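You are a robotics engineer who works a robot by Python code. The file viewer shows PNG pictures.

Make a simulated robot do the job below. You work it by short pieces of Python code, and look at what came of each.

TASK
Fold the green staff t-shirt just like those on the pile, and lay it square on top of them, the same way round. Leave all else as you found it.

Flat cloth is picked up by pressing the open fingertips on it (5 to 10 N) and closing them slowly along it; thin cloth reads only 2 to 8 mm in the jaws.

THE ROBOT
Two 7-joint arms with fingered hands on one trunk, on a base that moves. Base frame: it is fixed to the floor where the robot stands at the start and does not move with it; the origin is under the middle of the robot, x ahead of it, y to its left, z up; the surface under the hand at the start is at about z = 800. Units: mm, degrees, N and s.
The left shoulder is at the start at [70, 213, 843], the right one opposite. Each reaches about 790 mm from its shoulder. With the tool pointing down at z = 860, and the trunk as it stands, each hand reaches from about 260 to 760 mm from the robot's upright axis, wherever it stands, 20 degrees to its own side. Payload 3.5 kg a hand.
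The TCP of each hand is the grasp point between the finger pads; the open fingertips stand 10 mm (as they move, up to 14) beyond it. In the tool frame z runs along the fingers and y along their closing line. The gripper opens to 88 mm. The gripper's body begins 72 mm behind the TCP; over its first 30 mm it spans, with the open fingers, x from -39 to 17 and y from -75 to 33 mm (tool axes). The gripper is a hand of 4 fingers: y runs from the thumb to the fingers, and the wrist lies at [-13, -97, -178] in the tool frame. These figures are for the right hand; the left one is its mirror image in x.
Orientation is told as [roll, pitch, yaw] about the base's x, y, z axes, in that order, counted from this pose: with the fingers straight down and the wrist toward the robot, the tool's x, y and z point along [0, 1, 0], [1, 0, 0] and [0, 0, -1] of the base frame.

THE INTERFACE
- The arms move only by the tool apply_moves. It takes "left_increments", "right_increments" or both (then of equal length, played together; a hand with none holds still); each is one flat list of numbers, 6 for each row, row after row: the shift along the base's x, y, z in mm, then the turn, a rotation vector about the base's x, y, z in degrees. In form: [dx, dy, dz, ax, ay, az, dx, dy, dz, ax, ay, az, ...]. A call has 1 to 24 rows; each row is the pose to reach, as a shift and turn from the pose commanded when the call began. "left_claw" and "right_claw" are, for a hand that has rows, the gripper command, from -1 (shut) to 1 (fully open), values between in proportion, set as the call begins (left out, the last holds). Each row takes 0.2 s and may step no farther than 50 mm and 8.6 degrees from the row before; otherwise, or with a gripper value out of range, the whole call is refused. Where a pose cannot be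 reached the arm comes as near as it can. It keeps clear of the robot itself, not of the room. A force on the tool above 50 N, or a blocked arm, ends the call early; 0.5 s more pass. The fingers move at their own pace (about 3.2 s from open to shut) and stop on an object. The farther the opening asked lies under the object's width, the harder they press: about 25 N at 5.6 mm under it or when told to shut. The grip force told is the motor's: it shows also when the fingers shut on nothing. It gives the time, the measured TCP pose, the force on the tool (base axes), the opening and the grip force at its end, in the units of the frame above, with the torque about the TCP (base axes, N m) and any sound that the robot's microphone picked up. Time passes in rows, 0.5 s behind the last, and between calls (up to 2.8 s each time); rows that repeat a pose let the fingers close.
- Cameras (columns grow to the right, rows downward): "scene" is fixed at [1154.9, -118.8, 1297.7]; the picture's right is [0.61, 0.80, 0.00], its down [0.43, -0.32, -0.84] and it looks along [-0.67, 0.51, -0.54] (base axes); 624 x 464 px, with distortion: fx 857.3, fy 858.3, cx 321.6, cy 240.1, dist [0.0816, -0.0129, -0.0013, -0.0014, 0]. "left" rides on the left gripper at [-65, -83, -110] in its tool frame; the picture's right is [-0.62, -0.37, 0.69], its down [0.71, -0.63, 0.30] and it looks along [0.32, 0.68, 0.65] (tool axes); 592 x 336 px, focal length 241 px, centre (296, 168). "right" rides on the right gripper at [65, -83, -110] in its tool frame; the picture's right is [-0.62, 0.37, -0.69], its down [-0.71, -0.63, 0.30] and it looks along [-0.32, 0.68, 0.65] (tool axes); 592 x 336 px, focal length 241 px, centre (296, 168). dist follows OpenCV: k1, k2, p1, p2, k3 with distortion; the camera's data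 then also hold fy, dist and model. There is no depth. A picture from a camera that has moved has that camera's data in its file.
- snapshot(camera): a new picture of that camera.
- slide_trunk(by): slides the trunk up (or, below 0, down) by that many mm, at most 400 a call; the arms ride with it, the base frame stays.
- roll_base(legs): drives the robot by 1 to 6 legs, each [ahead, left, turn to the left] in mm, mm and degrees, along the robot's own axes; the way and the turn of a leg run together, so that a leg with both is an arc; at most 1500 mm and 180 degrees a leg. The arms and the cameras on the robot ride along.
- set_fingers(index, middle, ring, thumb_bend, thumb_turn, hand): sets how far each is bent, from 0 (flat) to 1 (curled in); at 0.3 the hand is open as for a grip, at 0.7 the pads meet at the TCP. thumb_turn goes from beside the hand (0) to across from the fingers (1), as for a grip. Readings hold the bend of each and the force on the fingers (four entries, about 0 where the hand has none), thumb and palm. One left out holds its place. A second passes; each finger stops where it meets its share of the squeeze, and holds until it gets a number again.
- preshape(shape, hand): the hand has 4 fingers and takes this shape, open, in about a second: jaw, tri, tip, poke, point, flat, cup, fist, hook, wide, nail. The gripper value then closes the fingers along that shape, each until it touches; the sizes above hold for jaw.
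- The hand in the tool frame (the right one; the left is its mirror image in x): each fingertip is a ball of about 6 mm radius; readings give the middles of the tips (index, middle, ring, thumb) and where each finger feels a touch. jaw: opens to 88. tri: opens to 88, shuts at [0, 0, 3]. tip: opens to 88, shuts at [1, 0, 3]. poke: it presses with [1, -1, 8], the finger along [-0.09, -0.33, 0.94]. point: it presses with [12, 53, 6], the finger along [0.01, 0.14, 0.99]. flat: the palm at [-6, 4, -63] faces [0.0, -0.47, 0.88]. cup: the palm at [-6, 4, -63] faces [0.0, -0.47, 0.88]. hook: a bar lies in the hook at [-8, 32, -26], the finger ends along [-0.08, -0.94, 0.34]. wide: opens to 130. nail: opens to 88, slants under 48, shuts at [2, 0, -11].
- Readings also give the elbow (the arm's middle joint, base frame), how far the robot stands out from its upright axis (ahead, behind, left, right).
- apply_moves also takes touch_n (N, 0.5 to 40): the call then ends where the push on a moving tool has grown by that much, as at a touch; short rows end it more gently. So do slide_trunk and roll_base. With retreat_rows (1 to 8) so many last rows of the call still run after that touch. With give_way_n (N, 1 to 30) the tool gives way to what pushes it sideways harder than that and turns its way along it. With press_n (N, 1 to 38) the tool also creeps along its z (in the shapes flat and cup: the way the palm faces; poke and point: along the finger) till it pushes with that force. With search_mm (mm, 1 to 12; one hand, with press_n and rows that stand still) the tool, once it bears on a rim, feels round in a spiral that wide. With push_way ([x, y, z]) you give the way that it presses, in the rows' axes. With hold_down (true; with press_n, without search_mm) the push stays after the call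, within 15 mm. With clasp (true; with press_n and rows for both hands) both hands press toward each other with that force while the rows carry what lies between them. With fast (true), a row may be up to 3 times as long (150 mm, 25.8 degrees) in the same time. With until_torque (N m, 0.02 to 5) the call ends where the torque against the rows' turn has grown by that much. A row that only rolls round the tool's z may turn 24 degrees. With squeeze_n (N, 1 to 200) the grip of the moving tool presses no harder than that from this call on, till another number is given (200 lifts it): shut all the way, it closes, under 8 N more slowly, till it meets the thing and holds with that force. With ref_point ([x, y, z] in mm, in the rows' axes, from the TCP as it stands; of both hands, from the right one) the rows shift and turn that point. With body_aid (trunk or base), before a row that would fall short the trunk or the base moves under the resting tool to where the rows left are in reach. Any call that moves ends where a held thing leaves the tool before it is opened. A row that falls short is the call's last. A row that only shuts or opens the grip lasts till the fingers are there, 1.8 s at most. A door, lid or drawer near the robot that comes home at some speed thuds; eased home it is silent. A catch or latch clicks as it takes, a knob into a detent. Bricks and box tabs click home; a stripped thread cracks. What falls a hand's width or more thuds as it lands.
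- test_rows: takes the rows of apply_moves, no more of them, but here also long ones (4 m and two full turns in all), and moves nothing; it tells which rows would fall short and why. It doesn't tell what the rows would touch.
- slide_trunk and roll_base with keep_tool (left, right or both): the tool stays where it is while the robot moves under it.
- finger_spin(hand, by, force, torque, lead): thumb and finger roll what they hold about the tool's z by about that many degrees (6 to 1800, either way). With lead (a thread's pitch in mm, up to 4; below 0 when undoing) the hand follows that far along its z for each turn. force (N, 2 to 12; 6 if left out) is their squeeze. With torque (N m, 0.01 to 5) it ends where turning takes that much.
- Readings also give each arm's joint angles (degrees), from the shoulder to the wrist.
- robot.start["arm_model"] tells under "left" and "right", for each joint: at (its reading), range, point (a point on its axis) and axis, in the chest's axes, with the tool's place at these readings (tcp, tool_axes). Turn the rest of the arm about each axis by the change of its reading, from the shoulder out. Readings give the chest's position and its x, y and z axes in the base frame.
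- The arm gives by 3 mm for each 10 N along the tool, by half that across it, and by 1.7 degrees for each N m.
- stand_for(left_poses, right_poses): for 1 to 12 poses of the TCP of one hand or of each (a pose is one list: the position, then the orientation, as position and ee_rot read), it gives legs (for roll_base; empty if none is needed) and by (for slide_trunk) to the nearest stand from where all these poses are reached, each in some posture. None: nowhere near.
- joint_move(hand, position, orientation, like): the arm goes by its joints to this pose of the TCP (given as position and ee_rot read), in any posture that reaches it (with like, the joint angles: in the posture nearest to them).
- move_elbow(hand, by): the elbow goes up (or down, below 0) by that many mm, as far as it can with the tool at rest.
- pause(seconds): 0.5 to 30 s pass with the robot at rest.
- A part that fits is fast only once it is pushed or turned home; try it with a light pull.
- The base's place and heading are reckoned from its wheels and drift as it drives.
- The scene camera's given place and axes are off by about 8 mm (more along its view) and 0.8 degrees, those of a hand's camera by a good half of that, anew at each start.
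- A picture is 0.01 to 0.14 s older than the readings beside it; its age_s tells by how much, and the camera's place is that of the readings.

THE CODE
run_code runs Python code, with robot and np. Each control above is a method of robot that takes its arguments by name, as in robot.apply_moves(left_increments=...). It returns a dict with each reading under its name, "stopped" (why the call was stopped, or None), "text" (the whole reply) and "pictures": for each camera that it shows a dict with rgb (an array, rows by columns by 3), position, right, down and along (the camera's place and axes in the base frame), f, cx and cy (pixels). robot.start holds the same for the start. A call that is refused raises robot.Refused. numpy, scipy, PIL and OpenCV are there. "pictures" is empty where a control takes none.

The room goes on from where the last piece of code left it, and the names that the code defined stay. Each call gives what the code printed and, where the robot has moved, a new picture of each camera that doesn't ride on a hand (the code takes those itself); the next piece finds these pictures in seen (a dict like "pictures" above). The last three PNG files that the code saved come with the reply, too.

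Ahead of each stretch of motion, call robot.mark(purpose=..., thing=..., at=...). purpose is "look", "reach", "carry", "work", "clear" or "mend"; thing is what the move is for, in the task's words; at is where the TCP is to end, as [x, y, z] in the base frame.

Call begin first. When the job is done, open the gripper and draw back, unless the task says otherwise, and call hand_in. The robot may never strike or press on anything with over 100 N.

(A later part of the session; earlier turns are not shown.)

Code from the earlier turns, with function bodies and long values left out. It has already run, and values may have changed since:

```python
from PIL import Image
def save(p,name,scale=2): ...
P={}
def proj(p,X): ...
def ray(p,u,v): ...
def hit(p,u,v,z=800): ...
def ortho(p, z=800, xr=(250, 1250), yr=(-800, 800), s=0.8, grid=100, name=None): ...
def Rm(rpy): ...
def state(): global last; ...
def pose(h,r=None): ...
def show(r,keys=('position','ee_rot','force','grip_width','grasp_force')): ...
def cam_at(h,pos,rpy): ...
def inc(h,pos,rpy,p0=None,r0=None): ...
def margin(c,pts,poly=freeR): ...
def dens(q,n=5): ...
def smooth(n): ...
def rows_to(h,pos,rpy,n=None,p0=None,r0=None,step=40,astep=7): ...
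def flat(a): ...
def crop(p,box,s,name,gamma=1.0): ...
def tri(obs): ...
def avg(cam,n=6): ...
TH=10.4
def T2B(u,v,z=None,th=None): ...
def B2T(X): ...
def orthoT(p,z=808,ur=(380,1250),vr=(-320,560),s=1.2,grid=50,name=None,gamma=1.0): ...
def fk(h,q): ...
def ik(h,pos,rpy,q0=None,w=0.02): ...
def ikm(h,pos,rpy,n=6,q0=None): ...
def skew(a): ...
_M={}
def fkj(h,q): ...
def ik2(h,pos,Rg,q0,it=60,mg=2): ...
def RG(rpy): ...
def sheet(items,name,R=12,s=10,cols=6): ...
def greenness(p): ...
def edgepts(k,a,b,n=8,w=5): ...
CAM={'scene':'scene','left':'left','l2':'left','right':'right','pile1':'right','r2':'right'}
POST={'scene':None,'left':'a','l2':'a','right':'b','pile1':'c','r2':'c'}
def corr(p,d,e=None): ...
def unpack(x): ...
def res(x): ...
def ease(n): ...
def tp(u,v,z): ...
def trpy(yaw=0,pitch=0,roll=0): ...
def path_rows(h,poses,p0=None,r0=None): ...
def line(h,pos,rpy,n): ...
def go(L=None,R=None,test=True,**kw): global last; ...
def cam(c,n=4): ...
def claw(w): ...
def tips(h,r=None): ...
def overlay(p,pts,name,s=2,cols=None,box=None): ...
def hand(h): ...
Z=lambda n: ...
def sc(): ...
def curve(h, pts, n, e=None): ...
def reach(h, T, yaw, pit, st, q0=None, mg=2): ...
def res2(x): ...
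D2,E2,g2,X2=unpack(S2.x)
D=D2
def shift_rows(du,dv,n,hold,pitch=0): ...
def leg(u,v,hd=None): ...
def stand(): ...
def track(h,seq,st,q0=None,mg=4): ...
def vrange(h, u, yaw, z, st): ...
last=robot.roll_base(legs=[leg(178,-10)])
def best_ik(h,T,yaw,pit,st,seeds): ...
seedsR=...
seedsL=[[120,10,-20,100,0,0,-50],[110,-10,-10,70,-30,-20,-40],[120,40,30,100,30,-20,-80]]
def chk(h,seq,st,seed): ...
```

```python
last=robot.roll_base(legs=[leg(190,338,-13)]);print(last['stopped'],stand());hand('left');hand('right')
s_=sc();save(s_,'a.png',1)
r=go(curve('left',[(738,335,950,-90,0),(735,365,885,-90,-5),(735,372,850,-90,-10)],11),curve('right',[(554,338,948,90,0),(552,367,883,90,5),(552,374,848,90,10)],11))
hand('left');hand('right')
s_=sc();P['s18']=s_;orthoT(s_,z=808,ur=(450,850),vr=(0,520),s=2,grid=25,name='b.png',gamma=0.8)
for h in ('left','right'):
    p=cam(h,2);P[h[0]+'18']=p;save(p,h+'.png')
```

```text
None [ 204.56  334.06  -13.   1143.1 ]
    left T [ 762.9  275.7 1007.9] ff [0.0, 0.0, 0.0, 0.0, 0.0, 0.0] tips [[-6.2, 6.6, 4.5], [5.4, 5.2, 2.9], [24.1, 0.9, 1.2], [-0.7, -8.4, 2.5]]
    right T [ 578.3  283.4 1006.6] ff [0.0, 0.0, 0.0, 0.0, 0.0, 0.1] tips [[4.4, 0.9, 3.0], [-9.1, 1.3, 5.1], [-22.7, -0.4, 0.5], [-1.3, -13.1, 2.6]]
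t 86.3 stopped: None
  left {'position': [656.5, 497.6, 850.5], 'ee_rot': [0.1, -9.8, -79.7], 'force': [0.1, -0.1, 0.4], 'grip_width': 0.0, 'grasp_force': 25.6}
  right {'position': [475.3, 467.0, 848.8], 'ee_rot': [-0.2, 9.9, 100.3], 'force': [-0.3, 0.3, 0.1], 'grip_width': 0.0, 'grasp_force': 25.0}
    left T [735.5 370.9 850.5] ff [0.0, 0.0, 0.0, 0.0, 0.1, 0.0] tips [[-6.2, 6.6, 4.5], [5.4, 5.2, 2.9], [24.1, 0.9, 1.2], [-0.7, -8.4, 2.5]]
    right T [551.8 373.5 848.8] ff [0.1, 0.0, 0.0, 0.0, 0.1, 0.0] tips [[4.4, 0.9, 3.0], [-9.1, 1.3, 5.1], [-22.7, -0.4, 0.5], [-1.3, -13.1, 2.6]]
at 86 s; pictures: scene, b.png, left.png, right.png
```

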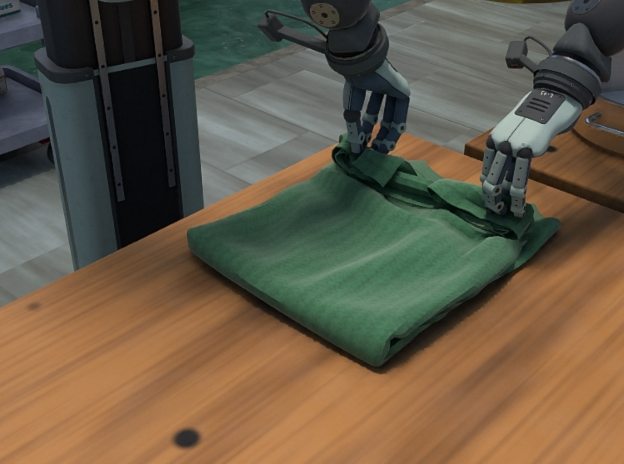

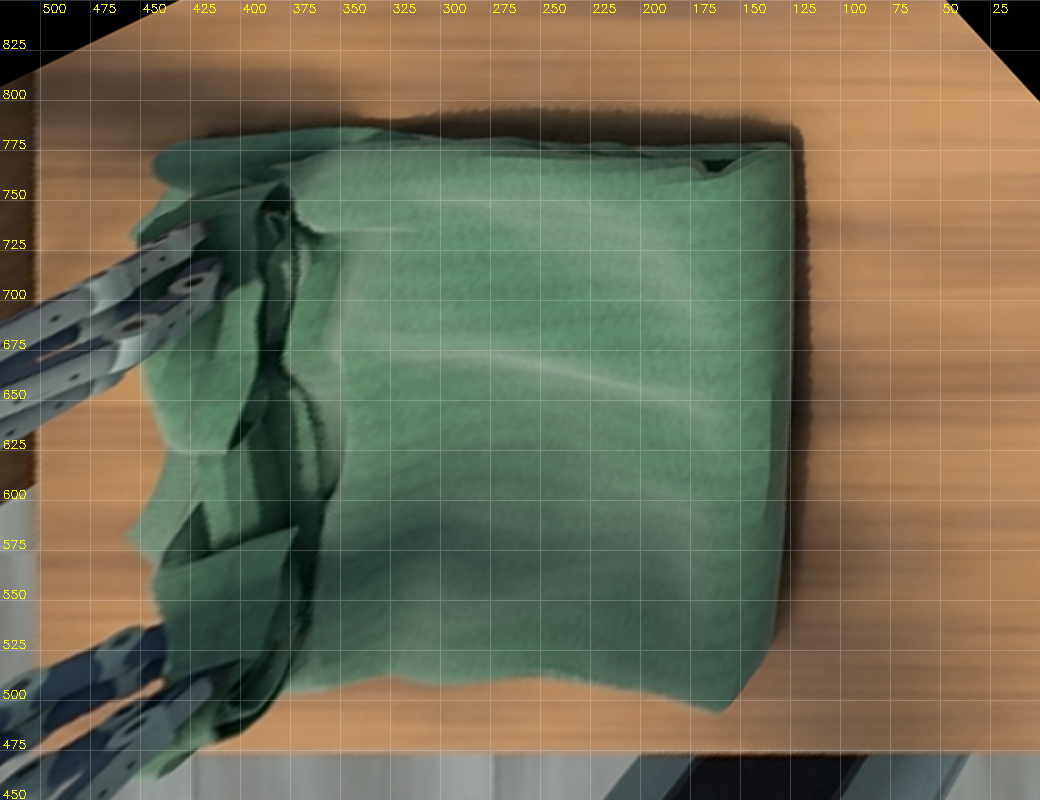

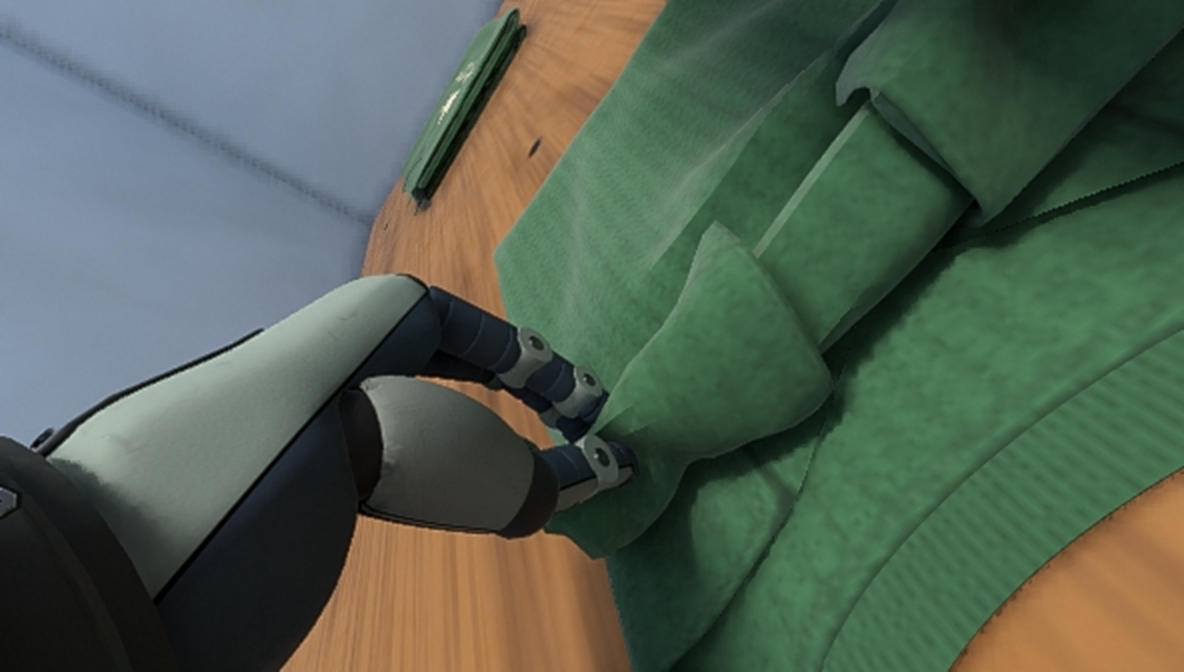

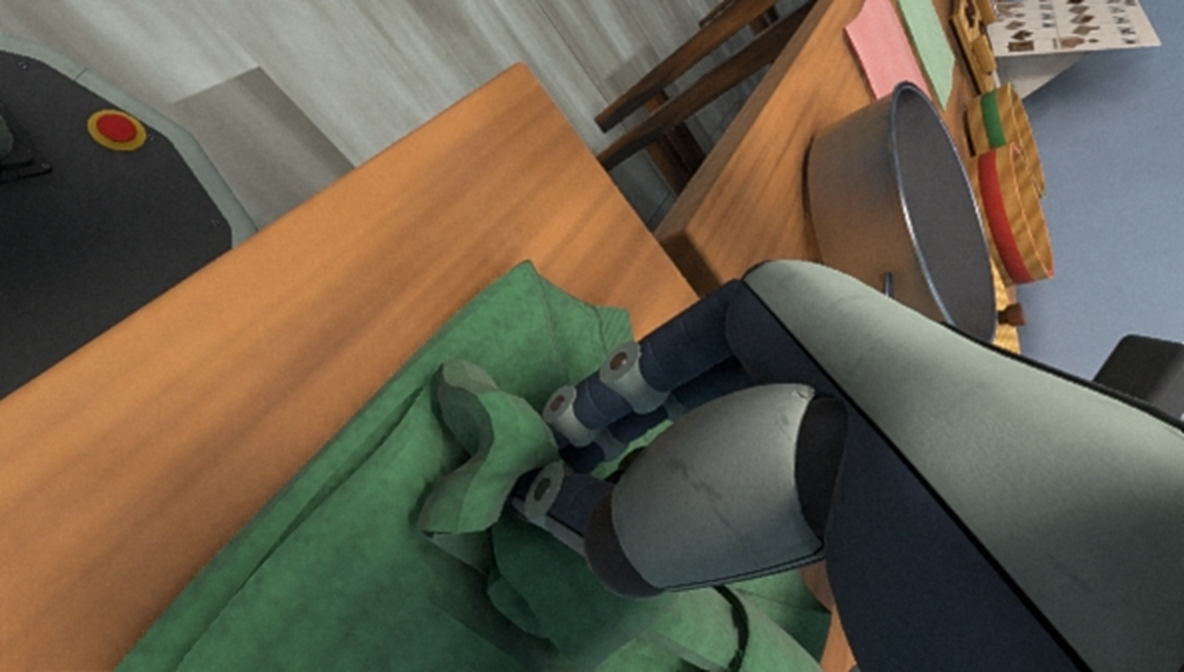

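```python
C={k:corr(P[k],D[CAM[k]],E2[POST[k]]) for k in CAM}
a=orthoT(C['pile1'],z=828,ur=(570,1030),vr=(-700,-290),s=1.5,grid=50,gamma=0.8)
b=orthoT(C['r2'],z=828,ur=(570,1030),vr=(-700,-290),s=1.5,grid=50,gamma=0.8)
c=orthoT(P['l17'],z=828,ur=(570,1030),vr=(-700,-290),s=1.5,grid=50,gamma=0.8)
Image.fromarray(np.hstack([a,b,c])).save('a.png')
print('knots from l17',B2T(hit(P['l17'],587/2,64/2,800.3)),B2T(hit(P['l17'],459/2,169/2,800.3)))
```

```text
knots from l17 [ 618.39 -631.66  800.3 ] [ 878.26 -815.59  800.3 ]
at 86 s; pictures: a.png
```

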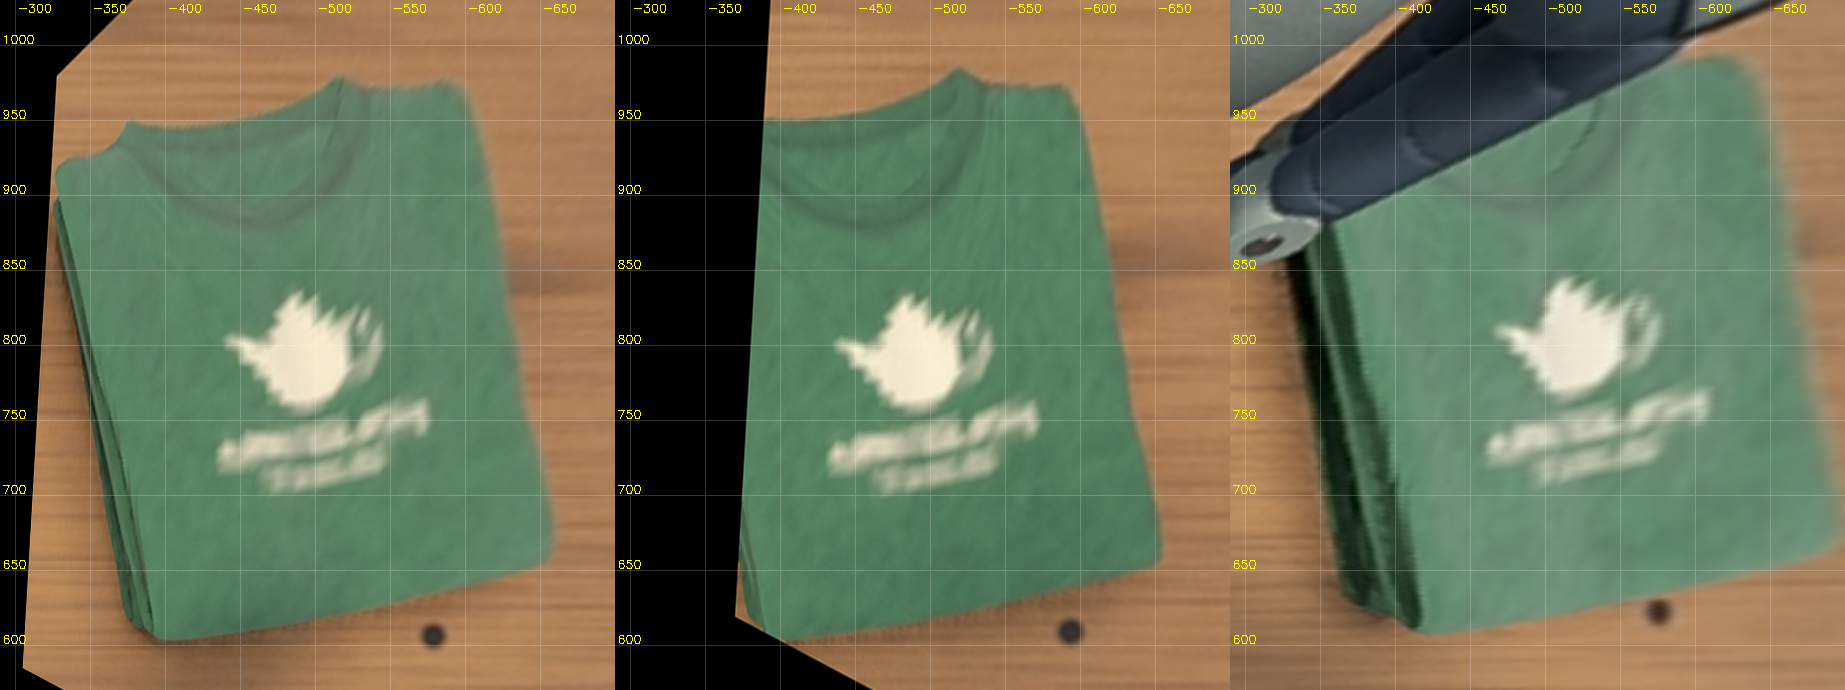

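```python
r=go(curve('left',[(735,368,849,-90,0),(730,360,853,-90,14)],11),curve('right',[(552,370,847,90,0),(560,362,853,90,-16)],11),left_claw=claw(62),right_claw=claw(62))
hand('left');hand('right');print(B2T(tips('left')),B2T(tips('right')))
s_=corr(avg('scene',6),D['scene']);P['s19']=s_;crop(s_,(300,110,590,300),4,'a.png',0.7)
for h in ('left','right'):
    p=cam(h,2);P[h[0]+'19']=p;save(p,h+'.png')
```

```text
t 89.4 stopped: None
  left {'position': [652.7, 485.5, 852.6], 'ee_rot': [0.1, 13.6, -79.6], 'force': [0.2, 0.0, -0.1], 'grip_width': 61.6, 'grasp_force': 0.1}
  right {'position': [486.0, 456.3, 852.2], 'ee_rot': [0.1, -15.6, 100.4], 'force': [0.4, 0.4, 0.3], 'grip_width': 61.7, 'grasp_force': 0.1}
    left T [729.6 359.7 852.6] ff [0.0, 0.1, 0.0, 0.0, 0.0, 0.0] tips [[-5.1, 37.4, 3.0], [9.3, 36.6, 3.1], [22.2, 37.6, 0.5], [0.1, -38.5, 2.2]]
    right T [560.4 361.1 852.2] ff [0.1, 0.1, 0.0, 0.1, 0.0, 0.1] tips [[5.2, 37.0, 2.7], [-8.7, 37.4, 2.5], [-23.5, 38.2, 0.6], [0.2, -37.0, 2.6]]
[[724.52 324.06 840.88]
 [738.92 324.85 841.  ]
 [751.82 323.26 843.31]
 [729.72 397.64 859.51]] [[555.18 397.43 859.56]
 [569.08 397.77 859.84]
 [583.89 398.04 861.86]
 [560.18 326.13 839.75]]
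at 89 s; pictures: scene, a.png, left.png, right.png
```

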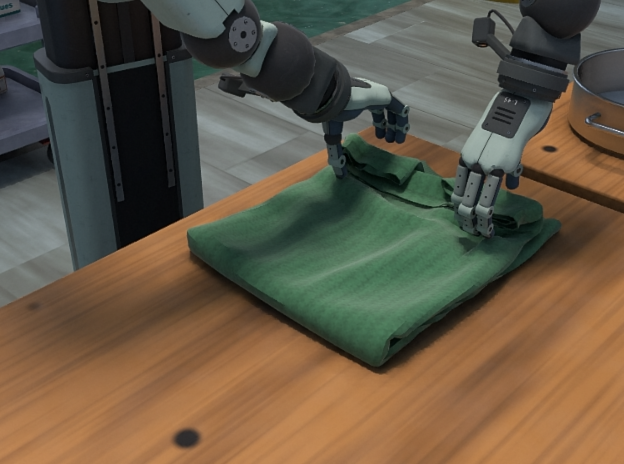

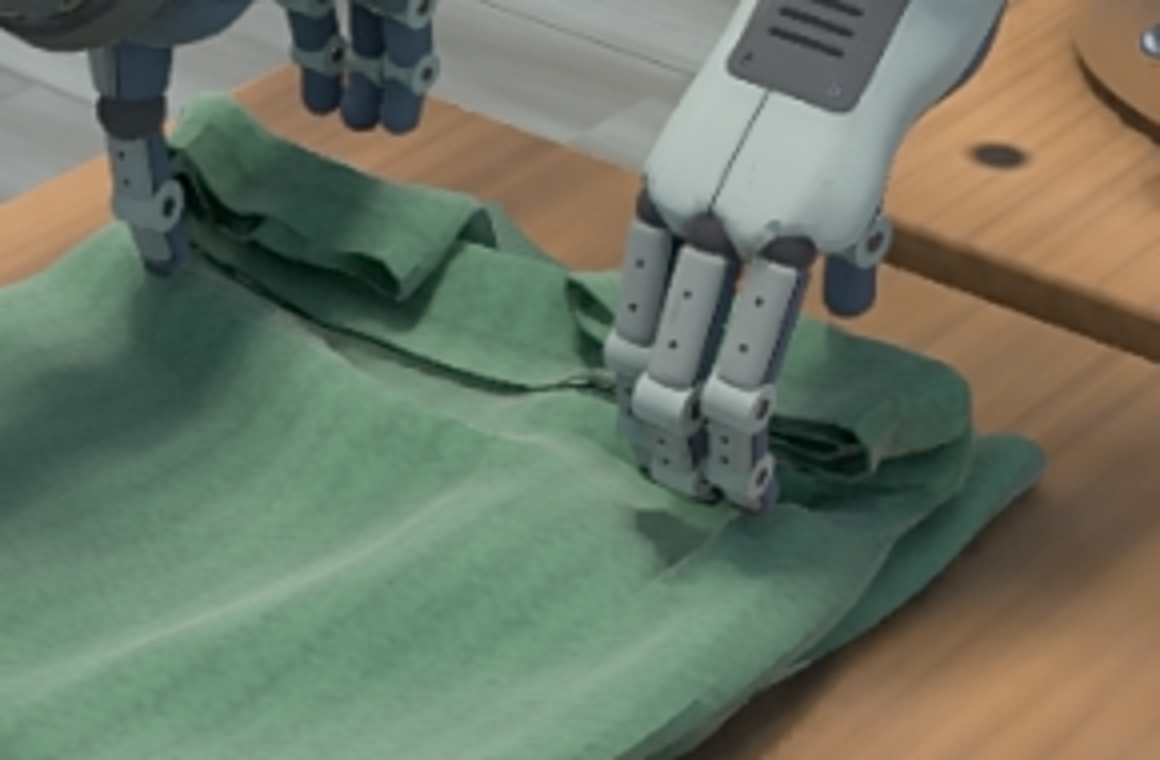

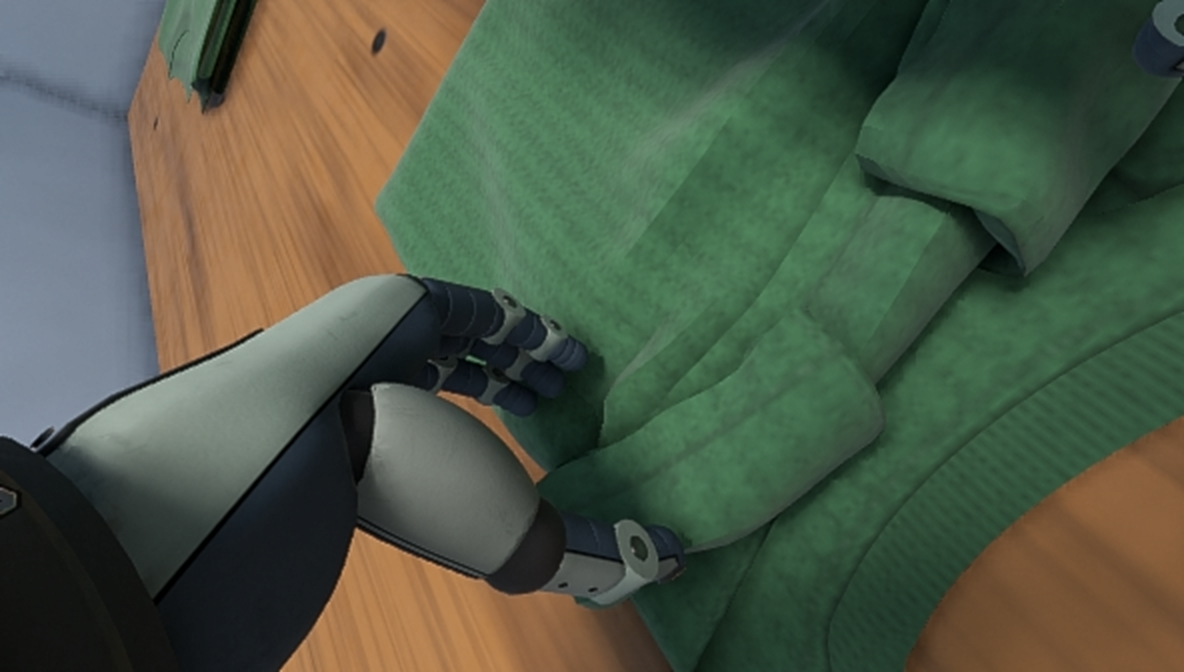

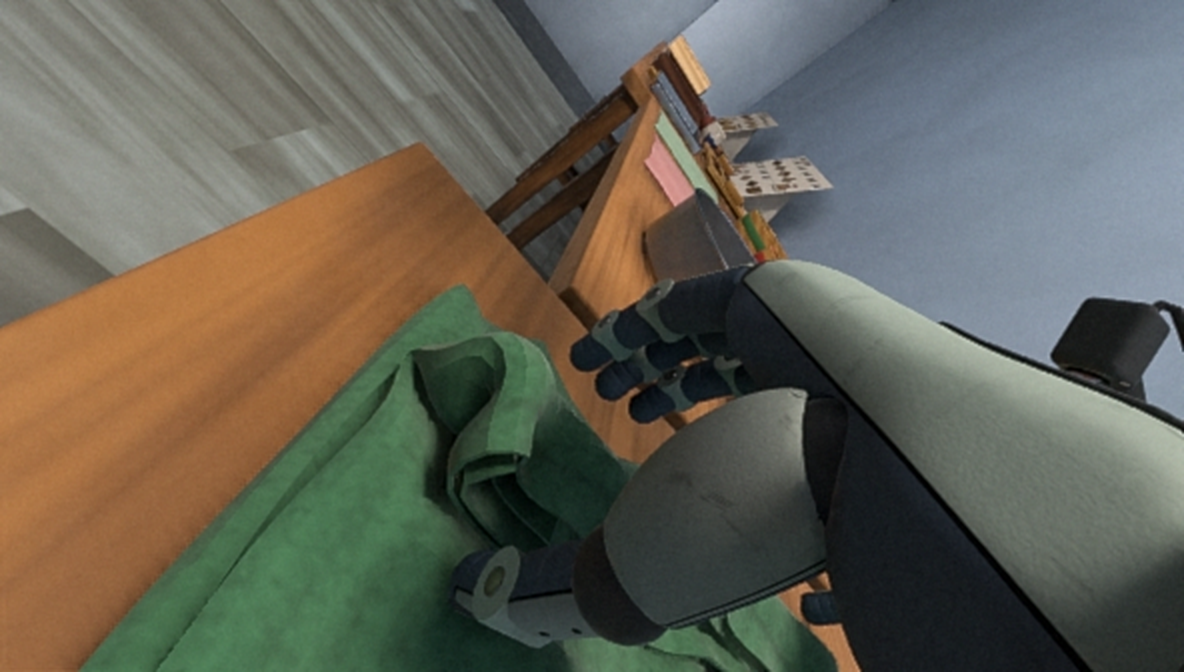

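```python
robot.mark(purpose='work',thing='green t-shirt: stroke the hem flat',at=list(map(float,tp(722,492,862))))
r=go(curve('left',[(728,365,842,-90,14),(725,420,839,-90,14),(722,478,836,-90,14),(722,492,862,-90,14)],17),curve('right',[(563,366,842.5,90,-16),(568,420,840,90,-16),(572,478,837,90,-16),(572,492,862,90,-16)],17))
hand('left');hand('right')
s_=corr(avg('scene',4),D['scene']);P['s20']=s_;crop(s_,(170,110,590,380),3,'a.png',0.7)
for h in ('left','right'):
    p=cam(h,2);P[h[0]+'20']=p
save(P['l20'],'left.png');orthoT(s_,z=815,ur=(450,850),vr=(0,520),s=2,grid=25,name='b.png',gamma=0.8)
```

```text
t 93.9 stopped: None
  left {'position': [621.2, 615.4, 861.7], 'ee_rot': [0.2, 14.3, -79.6], 'force': [0.2, 0.2, 0.0], 'grip_width': 61.7, 'grasp_force': 0.0}
  right {'position': [474.3, 587.8, 862.2], 'ee_rot': [0.2, -16.2, 100.3], 'force': [0.1, 0.4, 0.3], 'grip_width': 61.9, 'grasp_force': 0.1}
    left T [722.1 493.2 861.7] ff [0.0, 0.0, 0.0, 0.1, 0.1, 0.1] tips [[-5.1, 37.4, 3.0], [9.3, 36.6, 3.1], [22.2, 37.6, 0.5], [0.1, -38.5, 2.2]]
    right T [572.6 492.5 862.2] ff [0.0, 0.0, 0.0, 0.1, 0.1, 0.0] tips [[5.2, 37.0, 2.7], [-8.7, 37.4, 2.5], [-23.5, 38.2, 0.6], [0.3, -37.7, 2.9]]
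at 94 s; pictures: scene, a.png, left.png, b.png
```

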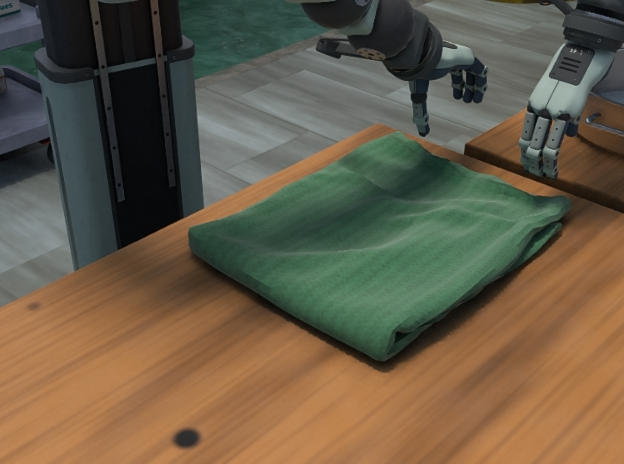

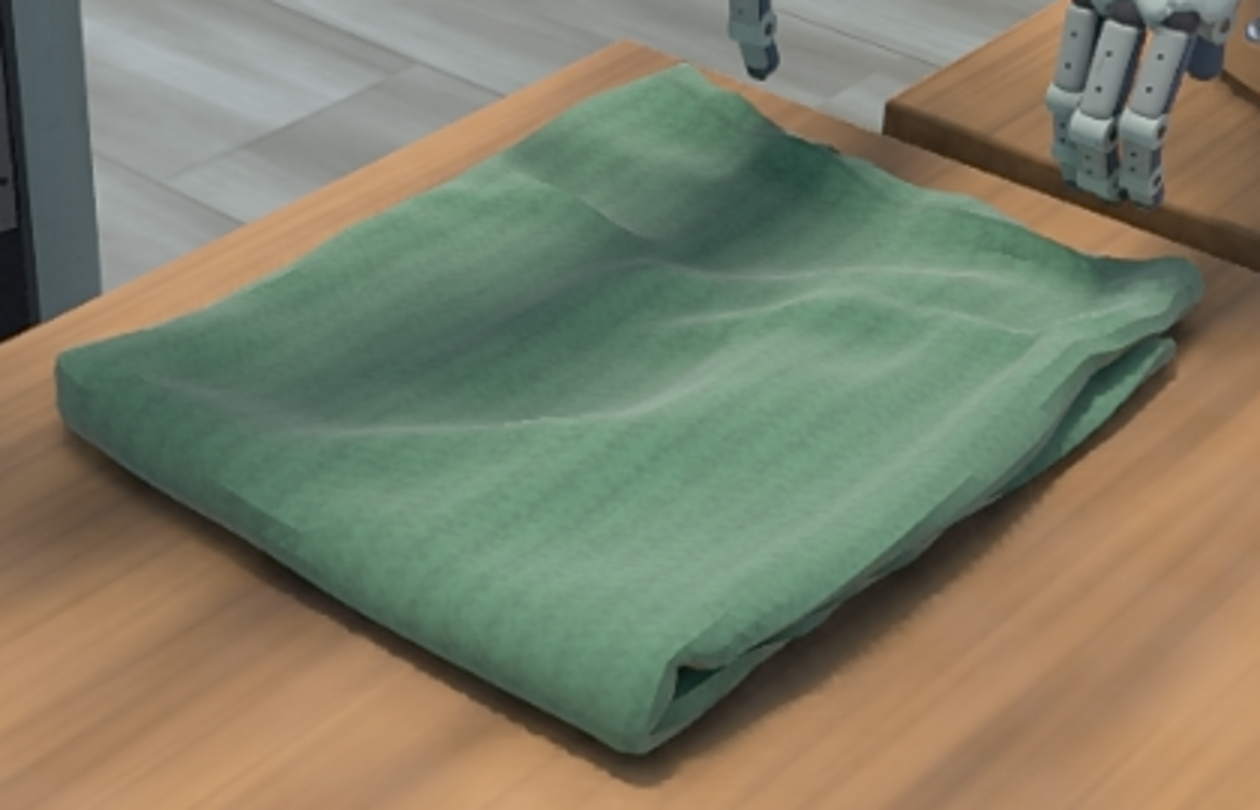

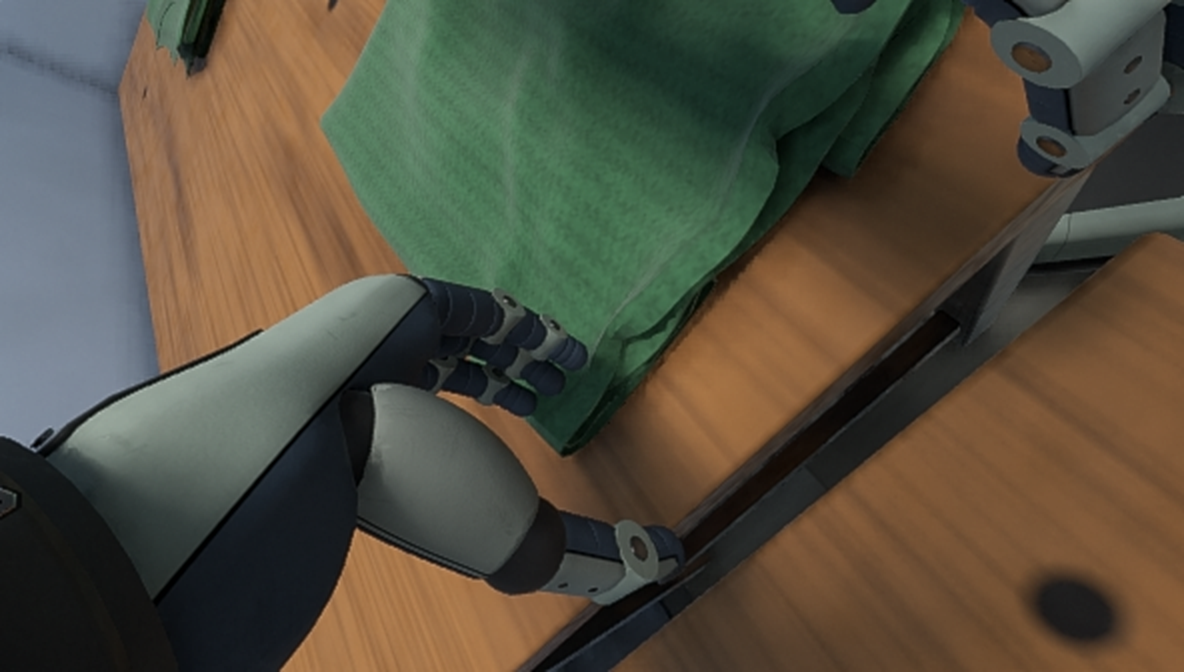

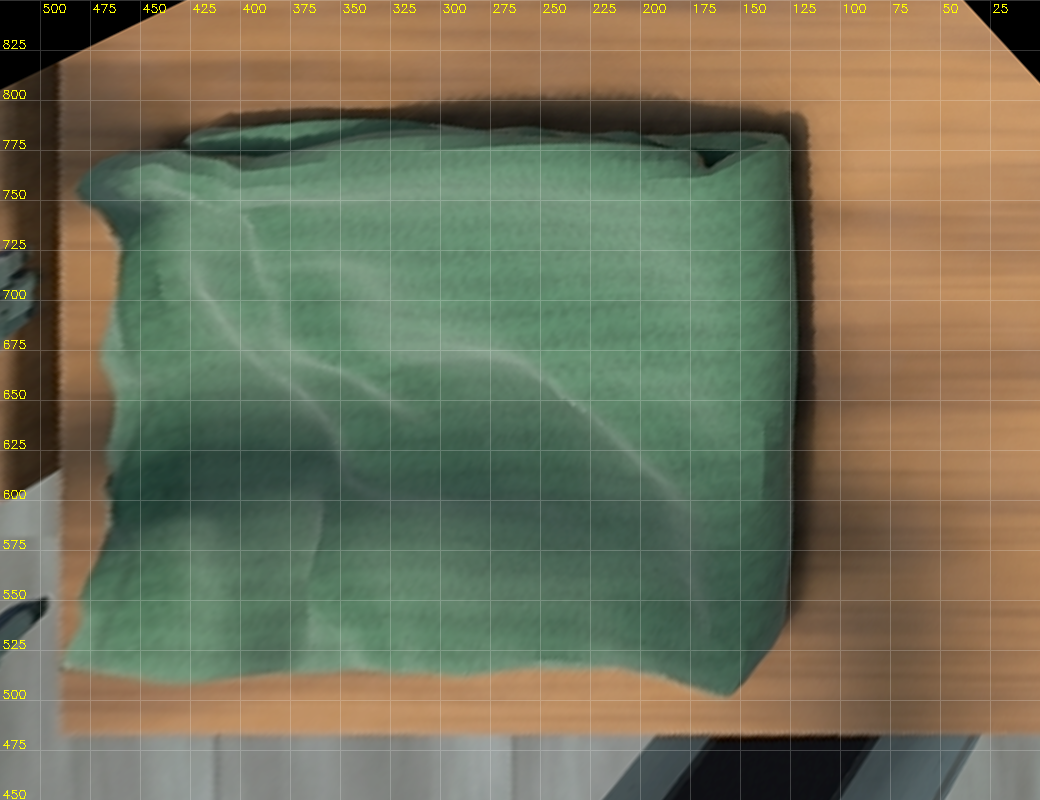

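```python
from scipy.interpolate import PchipInterpolator
def cur(h):
    p,o=pose(h);return np.r_[B2T(p),o[2]-TH,o[1],o[0]]
def spl(h,pts,n,e=None,w=5,uniform=False):
    K=np.array([cur(h)]+[list(q)+[0]*(6-len(q)) for q in pts],float)
    d=np.diff(K,axis=0)
    s=np.r_[0,np.cumsum(np.ones(len(d)) if uniform else np.maximum(np.linalg.norm(d[:,:3],axis=1),w*np.linalg.norm(d[:,3:],axis=1))+1e-3)];s/=s[-1]
    return PchipInterpolator(s,K)(ease(n) if e is None else e)
def torows(h,Q): return np.array([inc(h,tp(*q[:3]),trpy(*q[3:])) for q in Q])
def test(L,R): 
    t=robot.test_rows(left_increments=flat(L),right_increments=flat(R))['text'];print('\n'.join(x for x in t.split('\n') if 'fingertips' not in x));return 'short' not in t
e=np.linspace(0,1,24)[1:];e=0.85*e+0.15*(3*e*e-2*e**3)
QR=spl('right',[(615,385,878,45,-2),(622,280,872,0,6),(590,185,868,-42,6),(550,130,862,-78,5)],23,e)
QL=spl('left',[(765,400,880,-90,10),(775,290,885,-90,6),(762,195,878,-92,5),(742,130,862,-95,5)],23,e,uniform=True)
Lr,Rr=torows('left',QL),torows('right',QR);test(Lr,Rr)
print(stand(),last['right_joint angles'])
print(chk('right',[(q[:3],q[3],q[4]) for q in QR],stand(),last['right_joint angles']))
```

```text
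every row is in reach
[ 204.56  334.06  -13.   1142.1 ] [105.8, -14.0, 47.3, 92.5, -10.6, -5.5, -77.3]
[(0, 10, 95), (0, 11, 99), (0, 12, 101), (0, 13, 104), (0, 14, 106), (0, 14, 108), (0, 14, 109), (0, 14, 111), (0, 14, 111), (0, 14, 112), (0, 14, 112), (0, 14, 113), (0, 15, 114), (0, 15, 115), (0, 15, 117), (0, 15, 118), (0, 16, 120), (0, 16, 120), (0, 16, 121), (0, 14, 121), (0, 13, 121), (0, 12, 122), (0, 11, 122)]
at 94 s; pictures: scene
```

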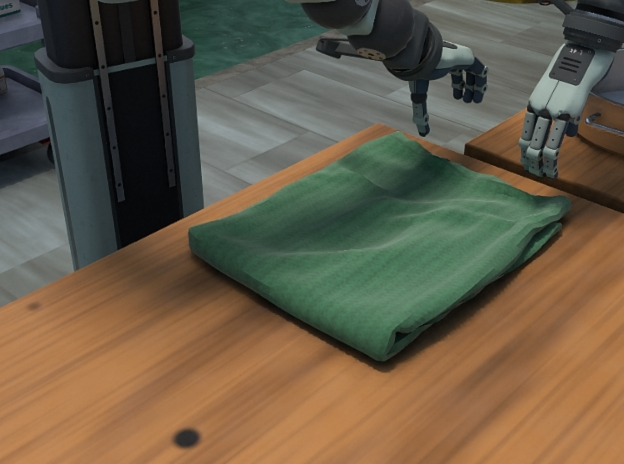

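```python
robot.mark(purpose='reach',thing='folded green t-shirt: its crease',at=list(map(float,tp(742,130,816))))
go(Lr,Rr,left_claw=claw(52),right_claw=claw(52));hand('left');hand('right');print(last['left_joint angles'],last['right_joint angles'])
s_=sc();P['s21']=s_
for h in ('left','right'):
    p=cam(h,2);P[h[0]+'21']=p;T=tips(h);G=T.copy();G[:3,2]=800;G[3,2]=825;overlay(p,[T,G],h+'.png')
T=np.vstack([tips('left'),tips('right')]);G=T.copy();G[:,2]=800;G[[3,7],2]=825;overlay(s_,[T,G],'a.png');print(B2T(T))
```

```text
t 99.7 stopped: None
  left {'position': [706.6, 261.8, 862.3], 'ee_rot': [-0.5, 4.9, -84.5], 'force': [0.0, 0.1, 0.1], 'grip_width': 51.5, 'grasp_force': 0.1}
  right {'position': [517.4, 226.9, 861.9], 'ee_rot': [-0.2, 4.8, -67.5], 'force': [0.0, -0.2, 0.2], 'grip_width': 52.0, 'grasp_force': 0.1}
    left T [742.3 129.9 862.3] ff [0.0, 0.0, 0.0, 0.0, 0.0, 0.0] tips [[-5.4, 32.4, 3.5], [9.1, 32.2, 2.8], [22.9, 33.5, 0.3], [-0.1, -31.8, 2.7]]
    right T [549.9 129.8 861.9] ff [0.0, 0.0, 0.0, 0.0, 0.0, 0.1] tips [[5.2, 31.5, 3.1], [-8.7, 32.3, 3.6], [-23.0, 33.0, 0.0], [0.1, -32.9, 3.0]]
[106.8, -16.4, 8.2, 53.5, -31.1, -33.5, -42.2] [122.8, -6.5, 47.8, 123.0, 68.4, -8.2, 90.3]
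[[734.11  98.54 856.09]
 [748.57  97.45 856.68]
 [762.22  94.78 858.94]
 [744.85 161.75 862.33]
 [561.46 100.42 856.16]
 [548.03  96.77 855.64]
 [534.27  92.79 859.22]
 [543.02 162.09 861.66]]
at 100 s; pictures: scene, left.png, right.png, a.png
```

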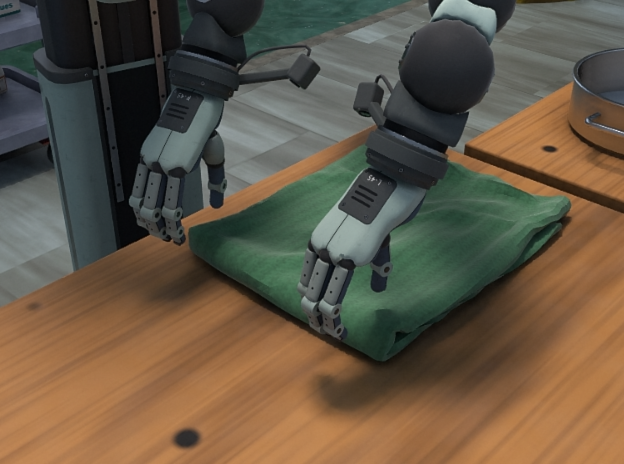

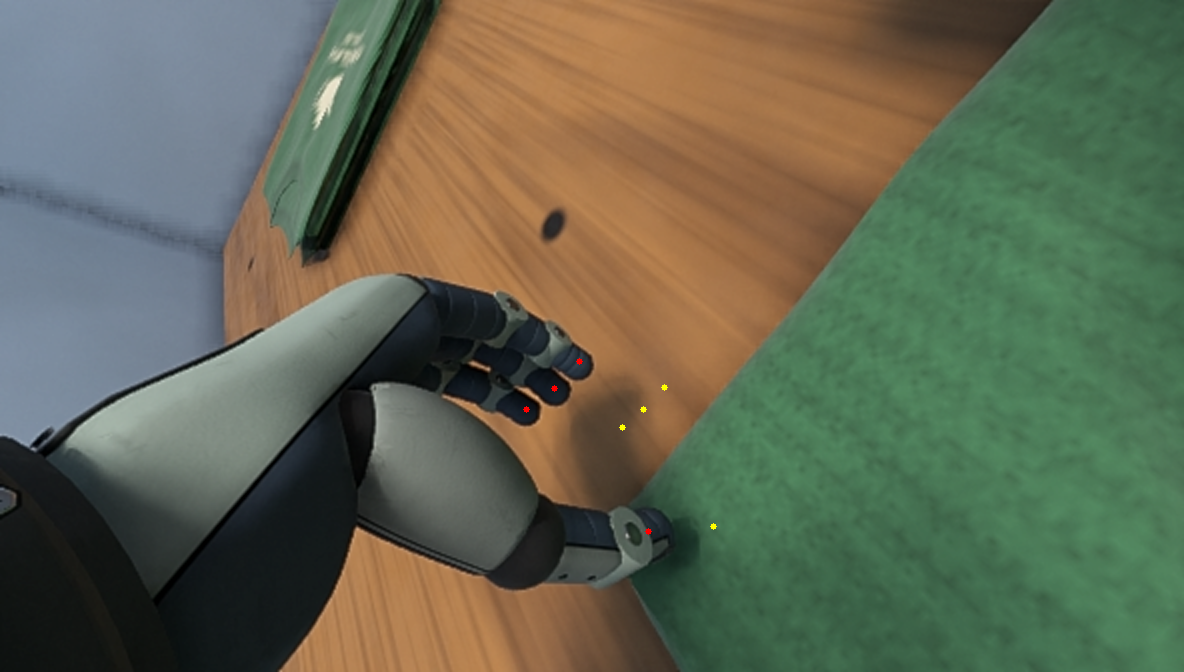

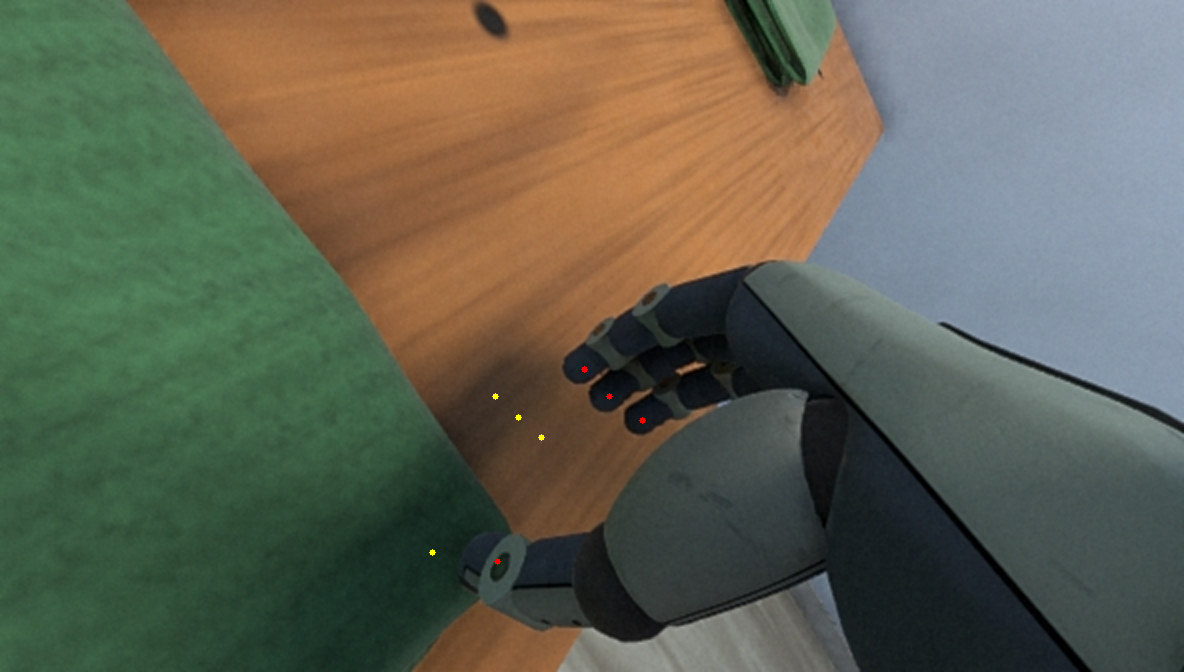

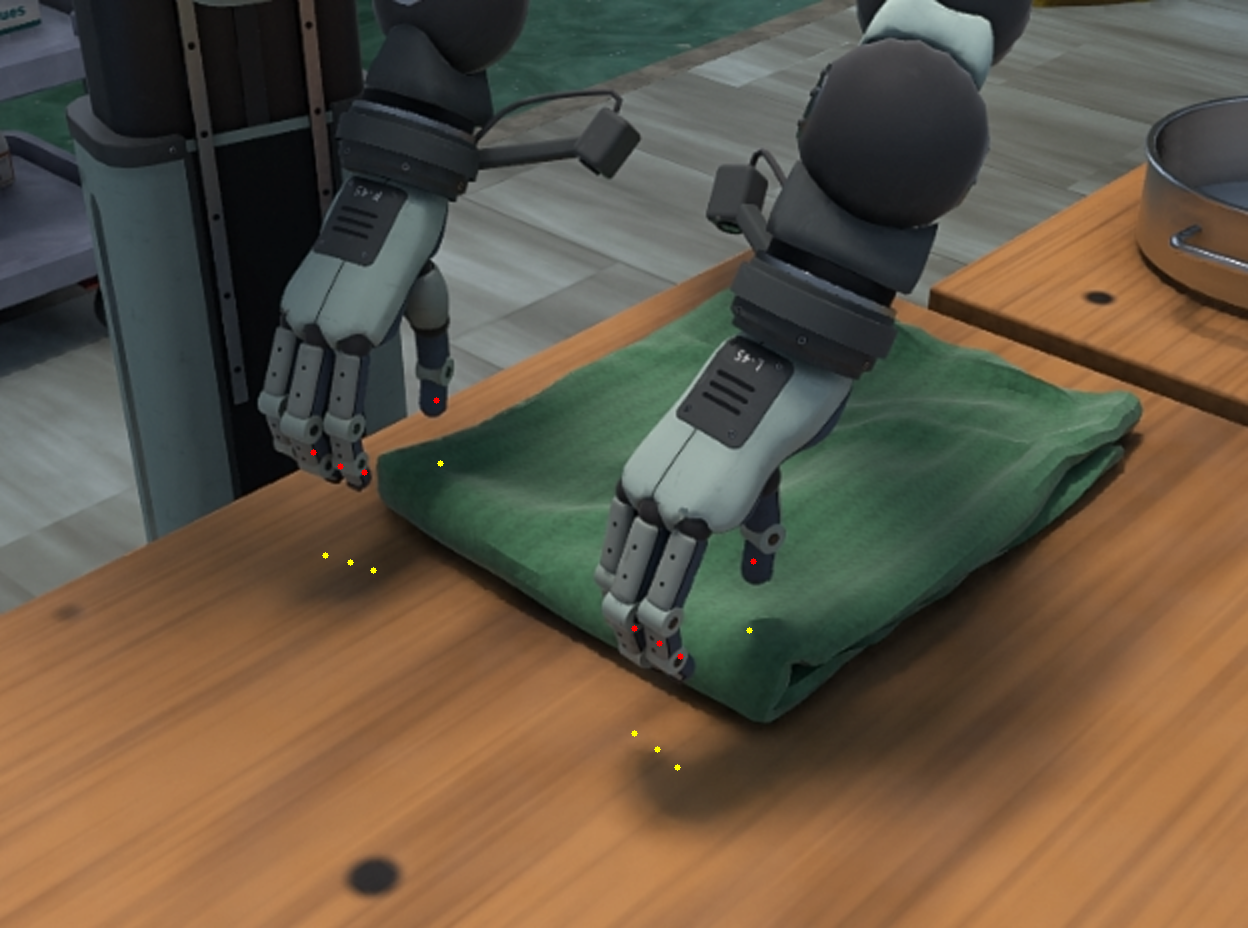

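```python
print([B2T(hit(P['l21'],u/2,v/2,822)).round() for u,v in ((640,497),(800,298),(930,135),(1050,3))],[B2T(hit(P['r21'],u/2,v/2,822)).round() for u,v in ((510,528),(350,285),(130,3),(415,668))])
go(line('left',tp(741,134,821),trpy(-95,5),4),line('right',tp(553,134,820),trpy(-78,5),4))
go(Z(6),Z(6),test=False,press_n=7);hand('left');hand('right');print(last['left_torque'],last['right_torque'])
s_=sc();crop(s_,(110,170,450,400),3,'a.png',0.7)
for h in ('left','right'):
    p=cam(h,2);P[h[0]+'22']=p;save(p,h+'.png')
```

```text
[array([763., 135., 822.]), array([671., 130., 822.]), array([610., 126., 822.]), array([568., 127., 822.])] [array([527., 137., 822.]), array([623., 134., 822.]), array([713., 139., 822.]), array([521., 183., 822.])]
t 100.9 stopped: None
  left {'position': [704.4, 265.4, 821.7], 'ee_rot': [0.0, 5.0, -84.5], 'force': [0.1, -0.3, 0.4], 'grip_width': 51.5, 'grasp_force': 0.0}
  right {'position': [519.4, 231.9, 820.0], 'ee_rot': [0.1, 5.1, -67.4], 'force': [0.1, 0.4, 0.4], 'grip_width': 52.0, 'grasp_force': 0.1}
t 102.6 stopped: None
  left {'position': [704.8, 265.3, 816.5], 'ee_rot': [0.2, 5.0, -84.5], 'force': [0.4, -0.4, 7.6], 'grip_width': 52.2, 'grasp_force': 0.0}
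  right {'position': [518.7, 232.1, 813.2], 'ee_rot': [0.2, 5.2, -67.5], 'force': [1.0, -0.8, 6.3], 'grip_width': 52.0, 'grasp_force': 0.0}
    left T [741.1 133.7 816.5] ff [1.9, 0.9, 0.1, 0.0, 0.1, 0.0] tips [[-5.4, 32.4, 3.5], [9.1, 32.2, 2.8], [22.9, 33.5, 0.3], [0.2, -33.2, 3.3]]
    right T [552.1 134.7 813.2] ff [0.1, 0.0, 0.0, 0.0, 0.0, 0.0] tips [[5.2, 31.5, 3.1], [-8.7, 32.3, 3.6], [-23.0, 33.0, 0.0], [0.1, -32.9, 3.0]]
[0.09, 0.05, 0.02] [0.17, 0.09, -0.03]
at 103 s; pictures: scene, a.png, left.png, right.png
```

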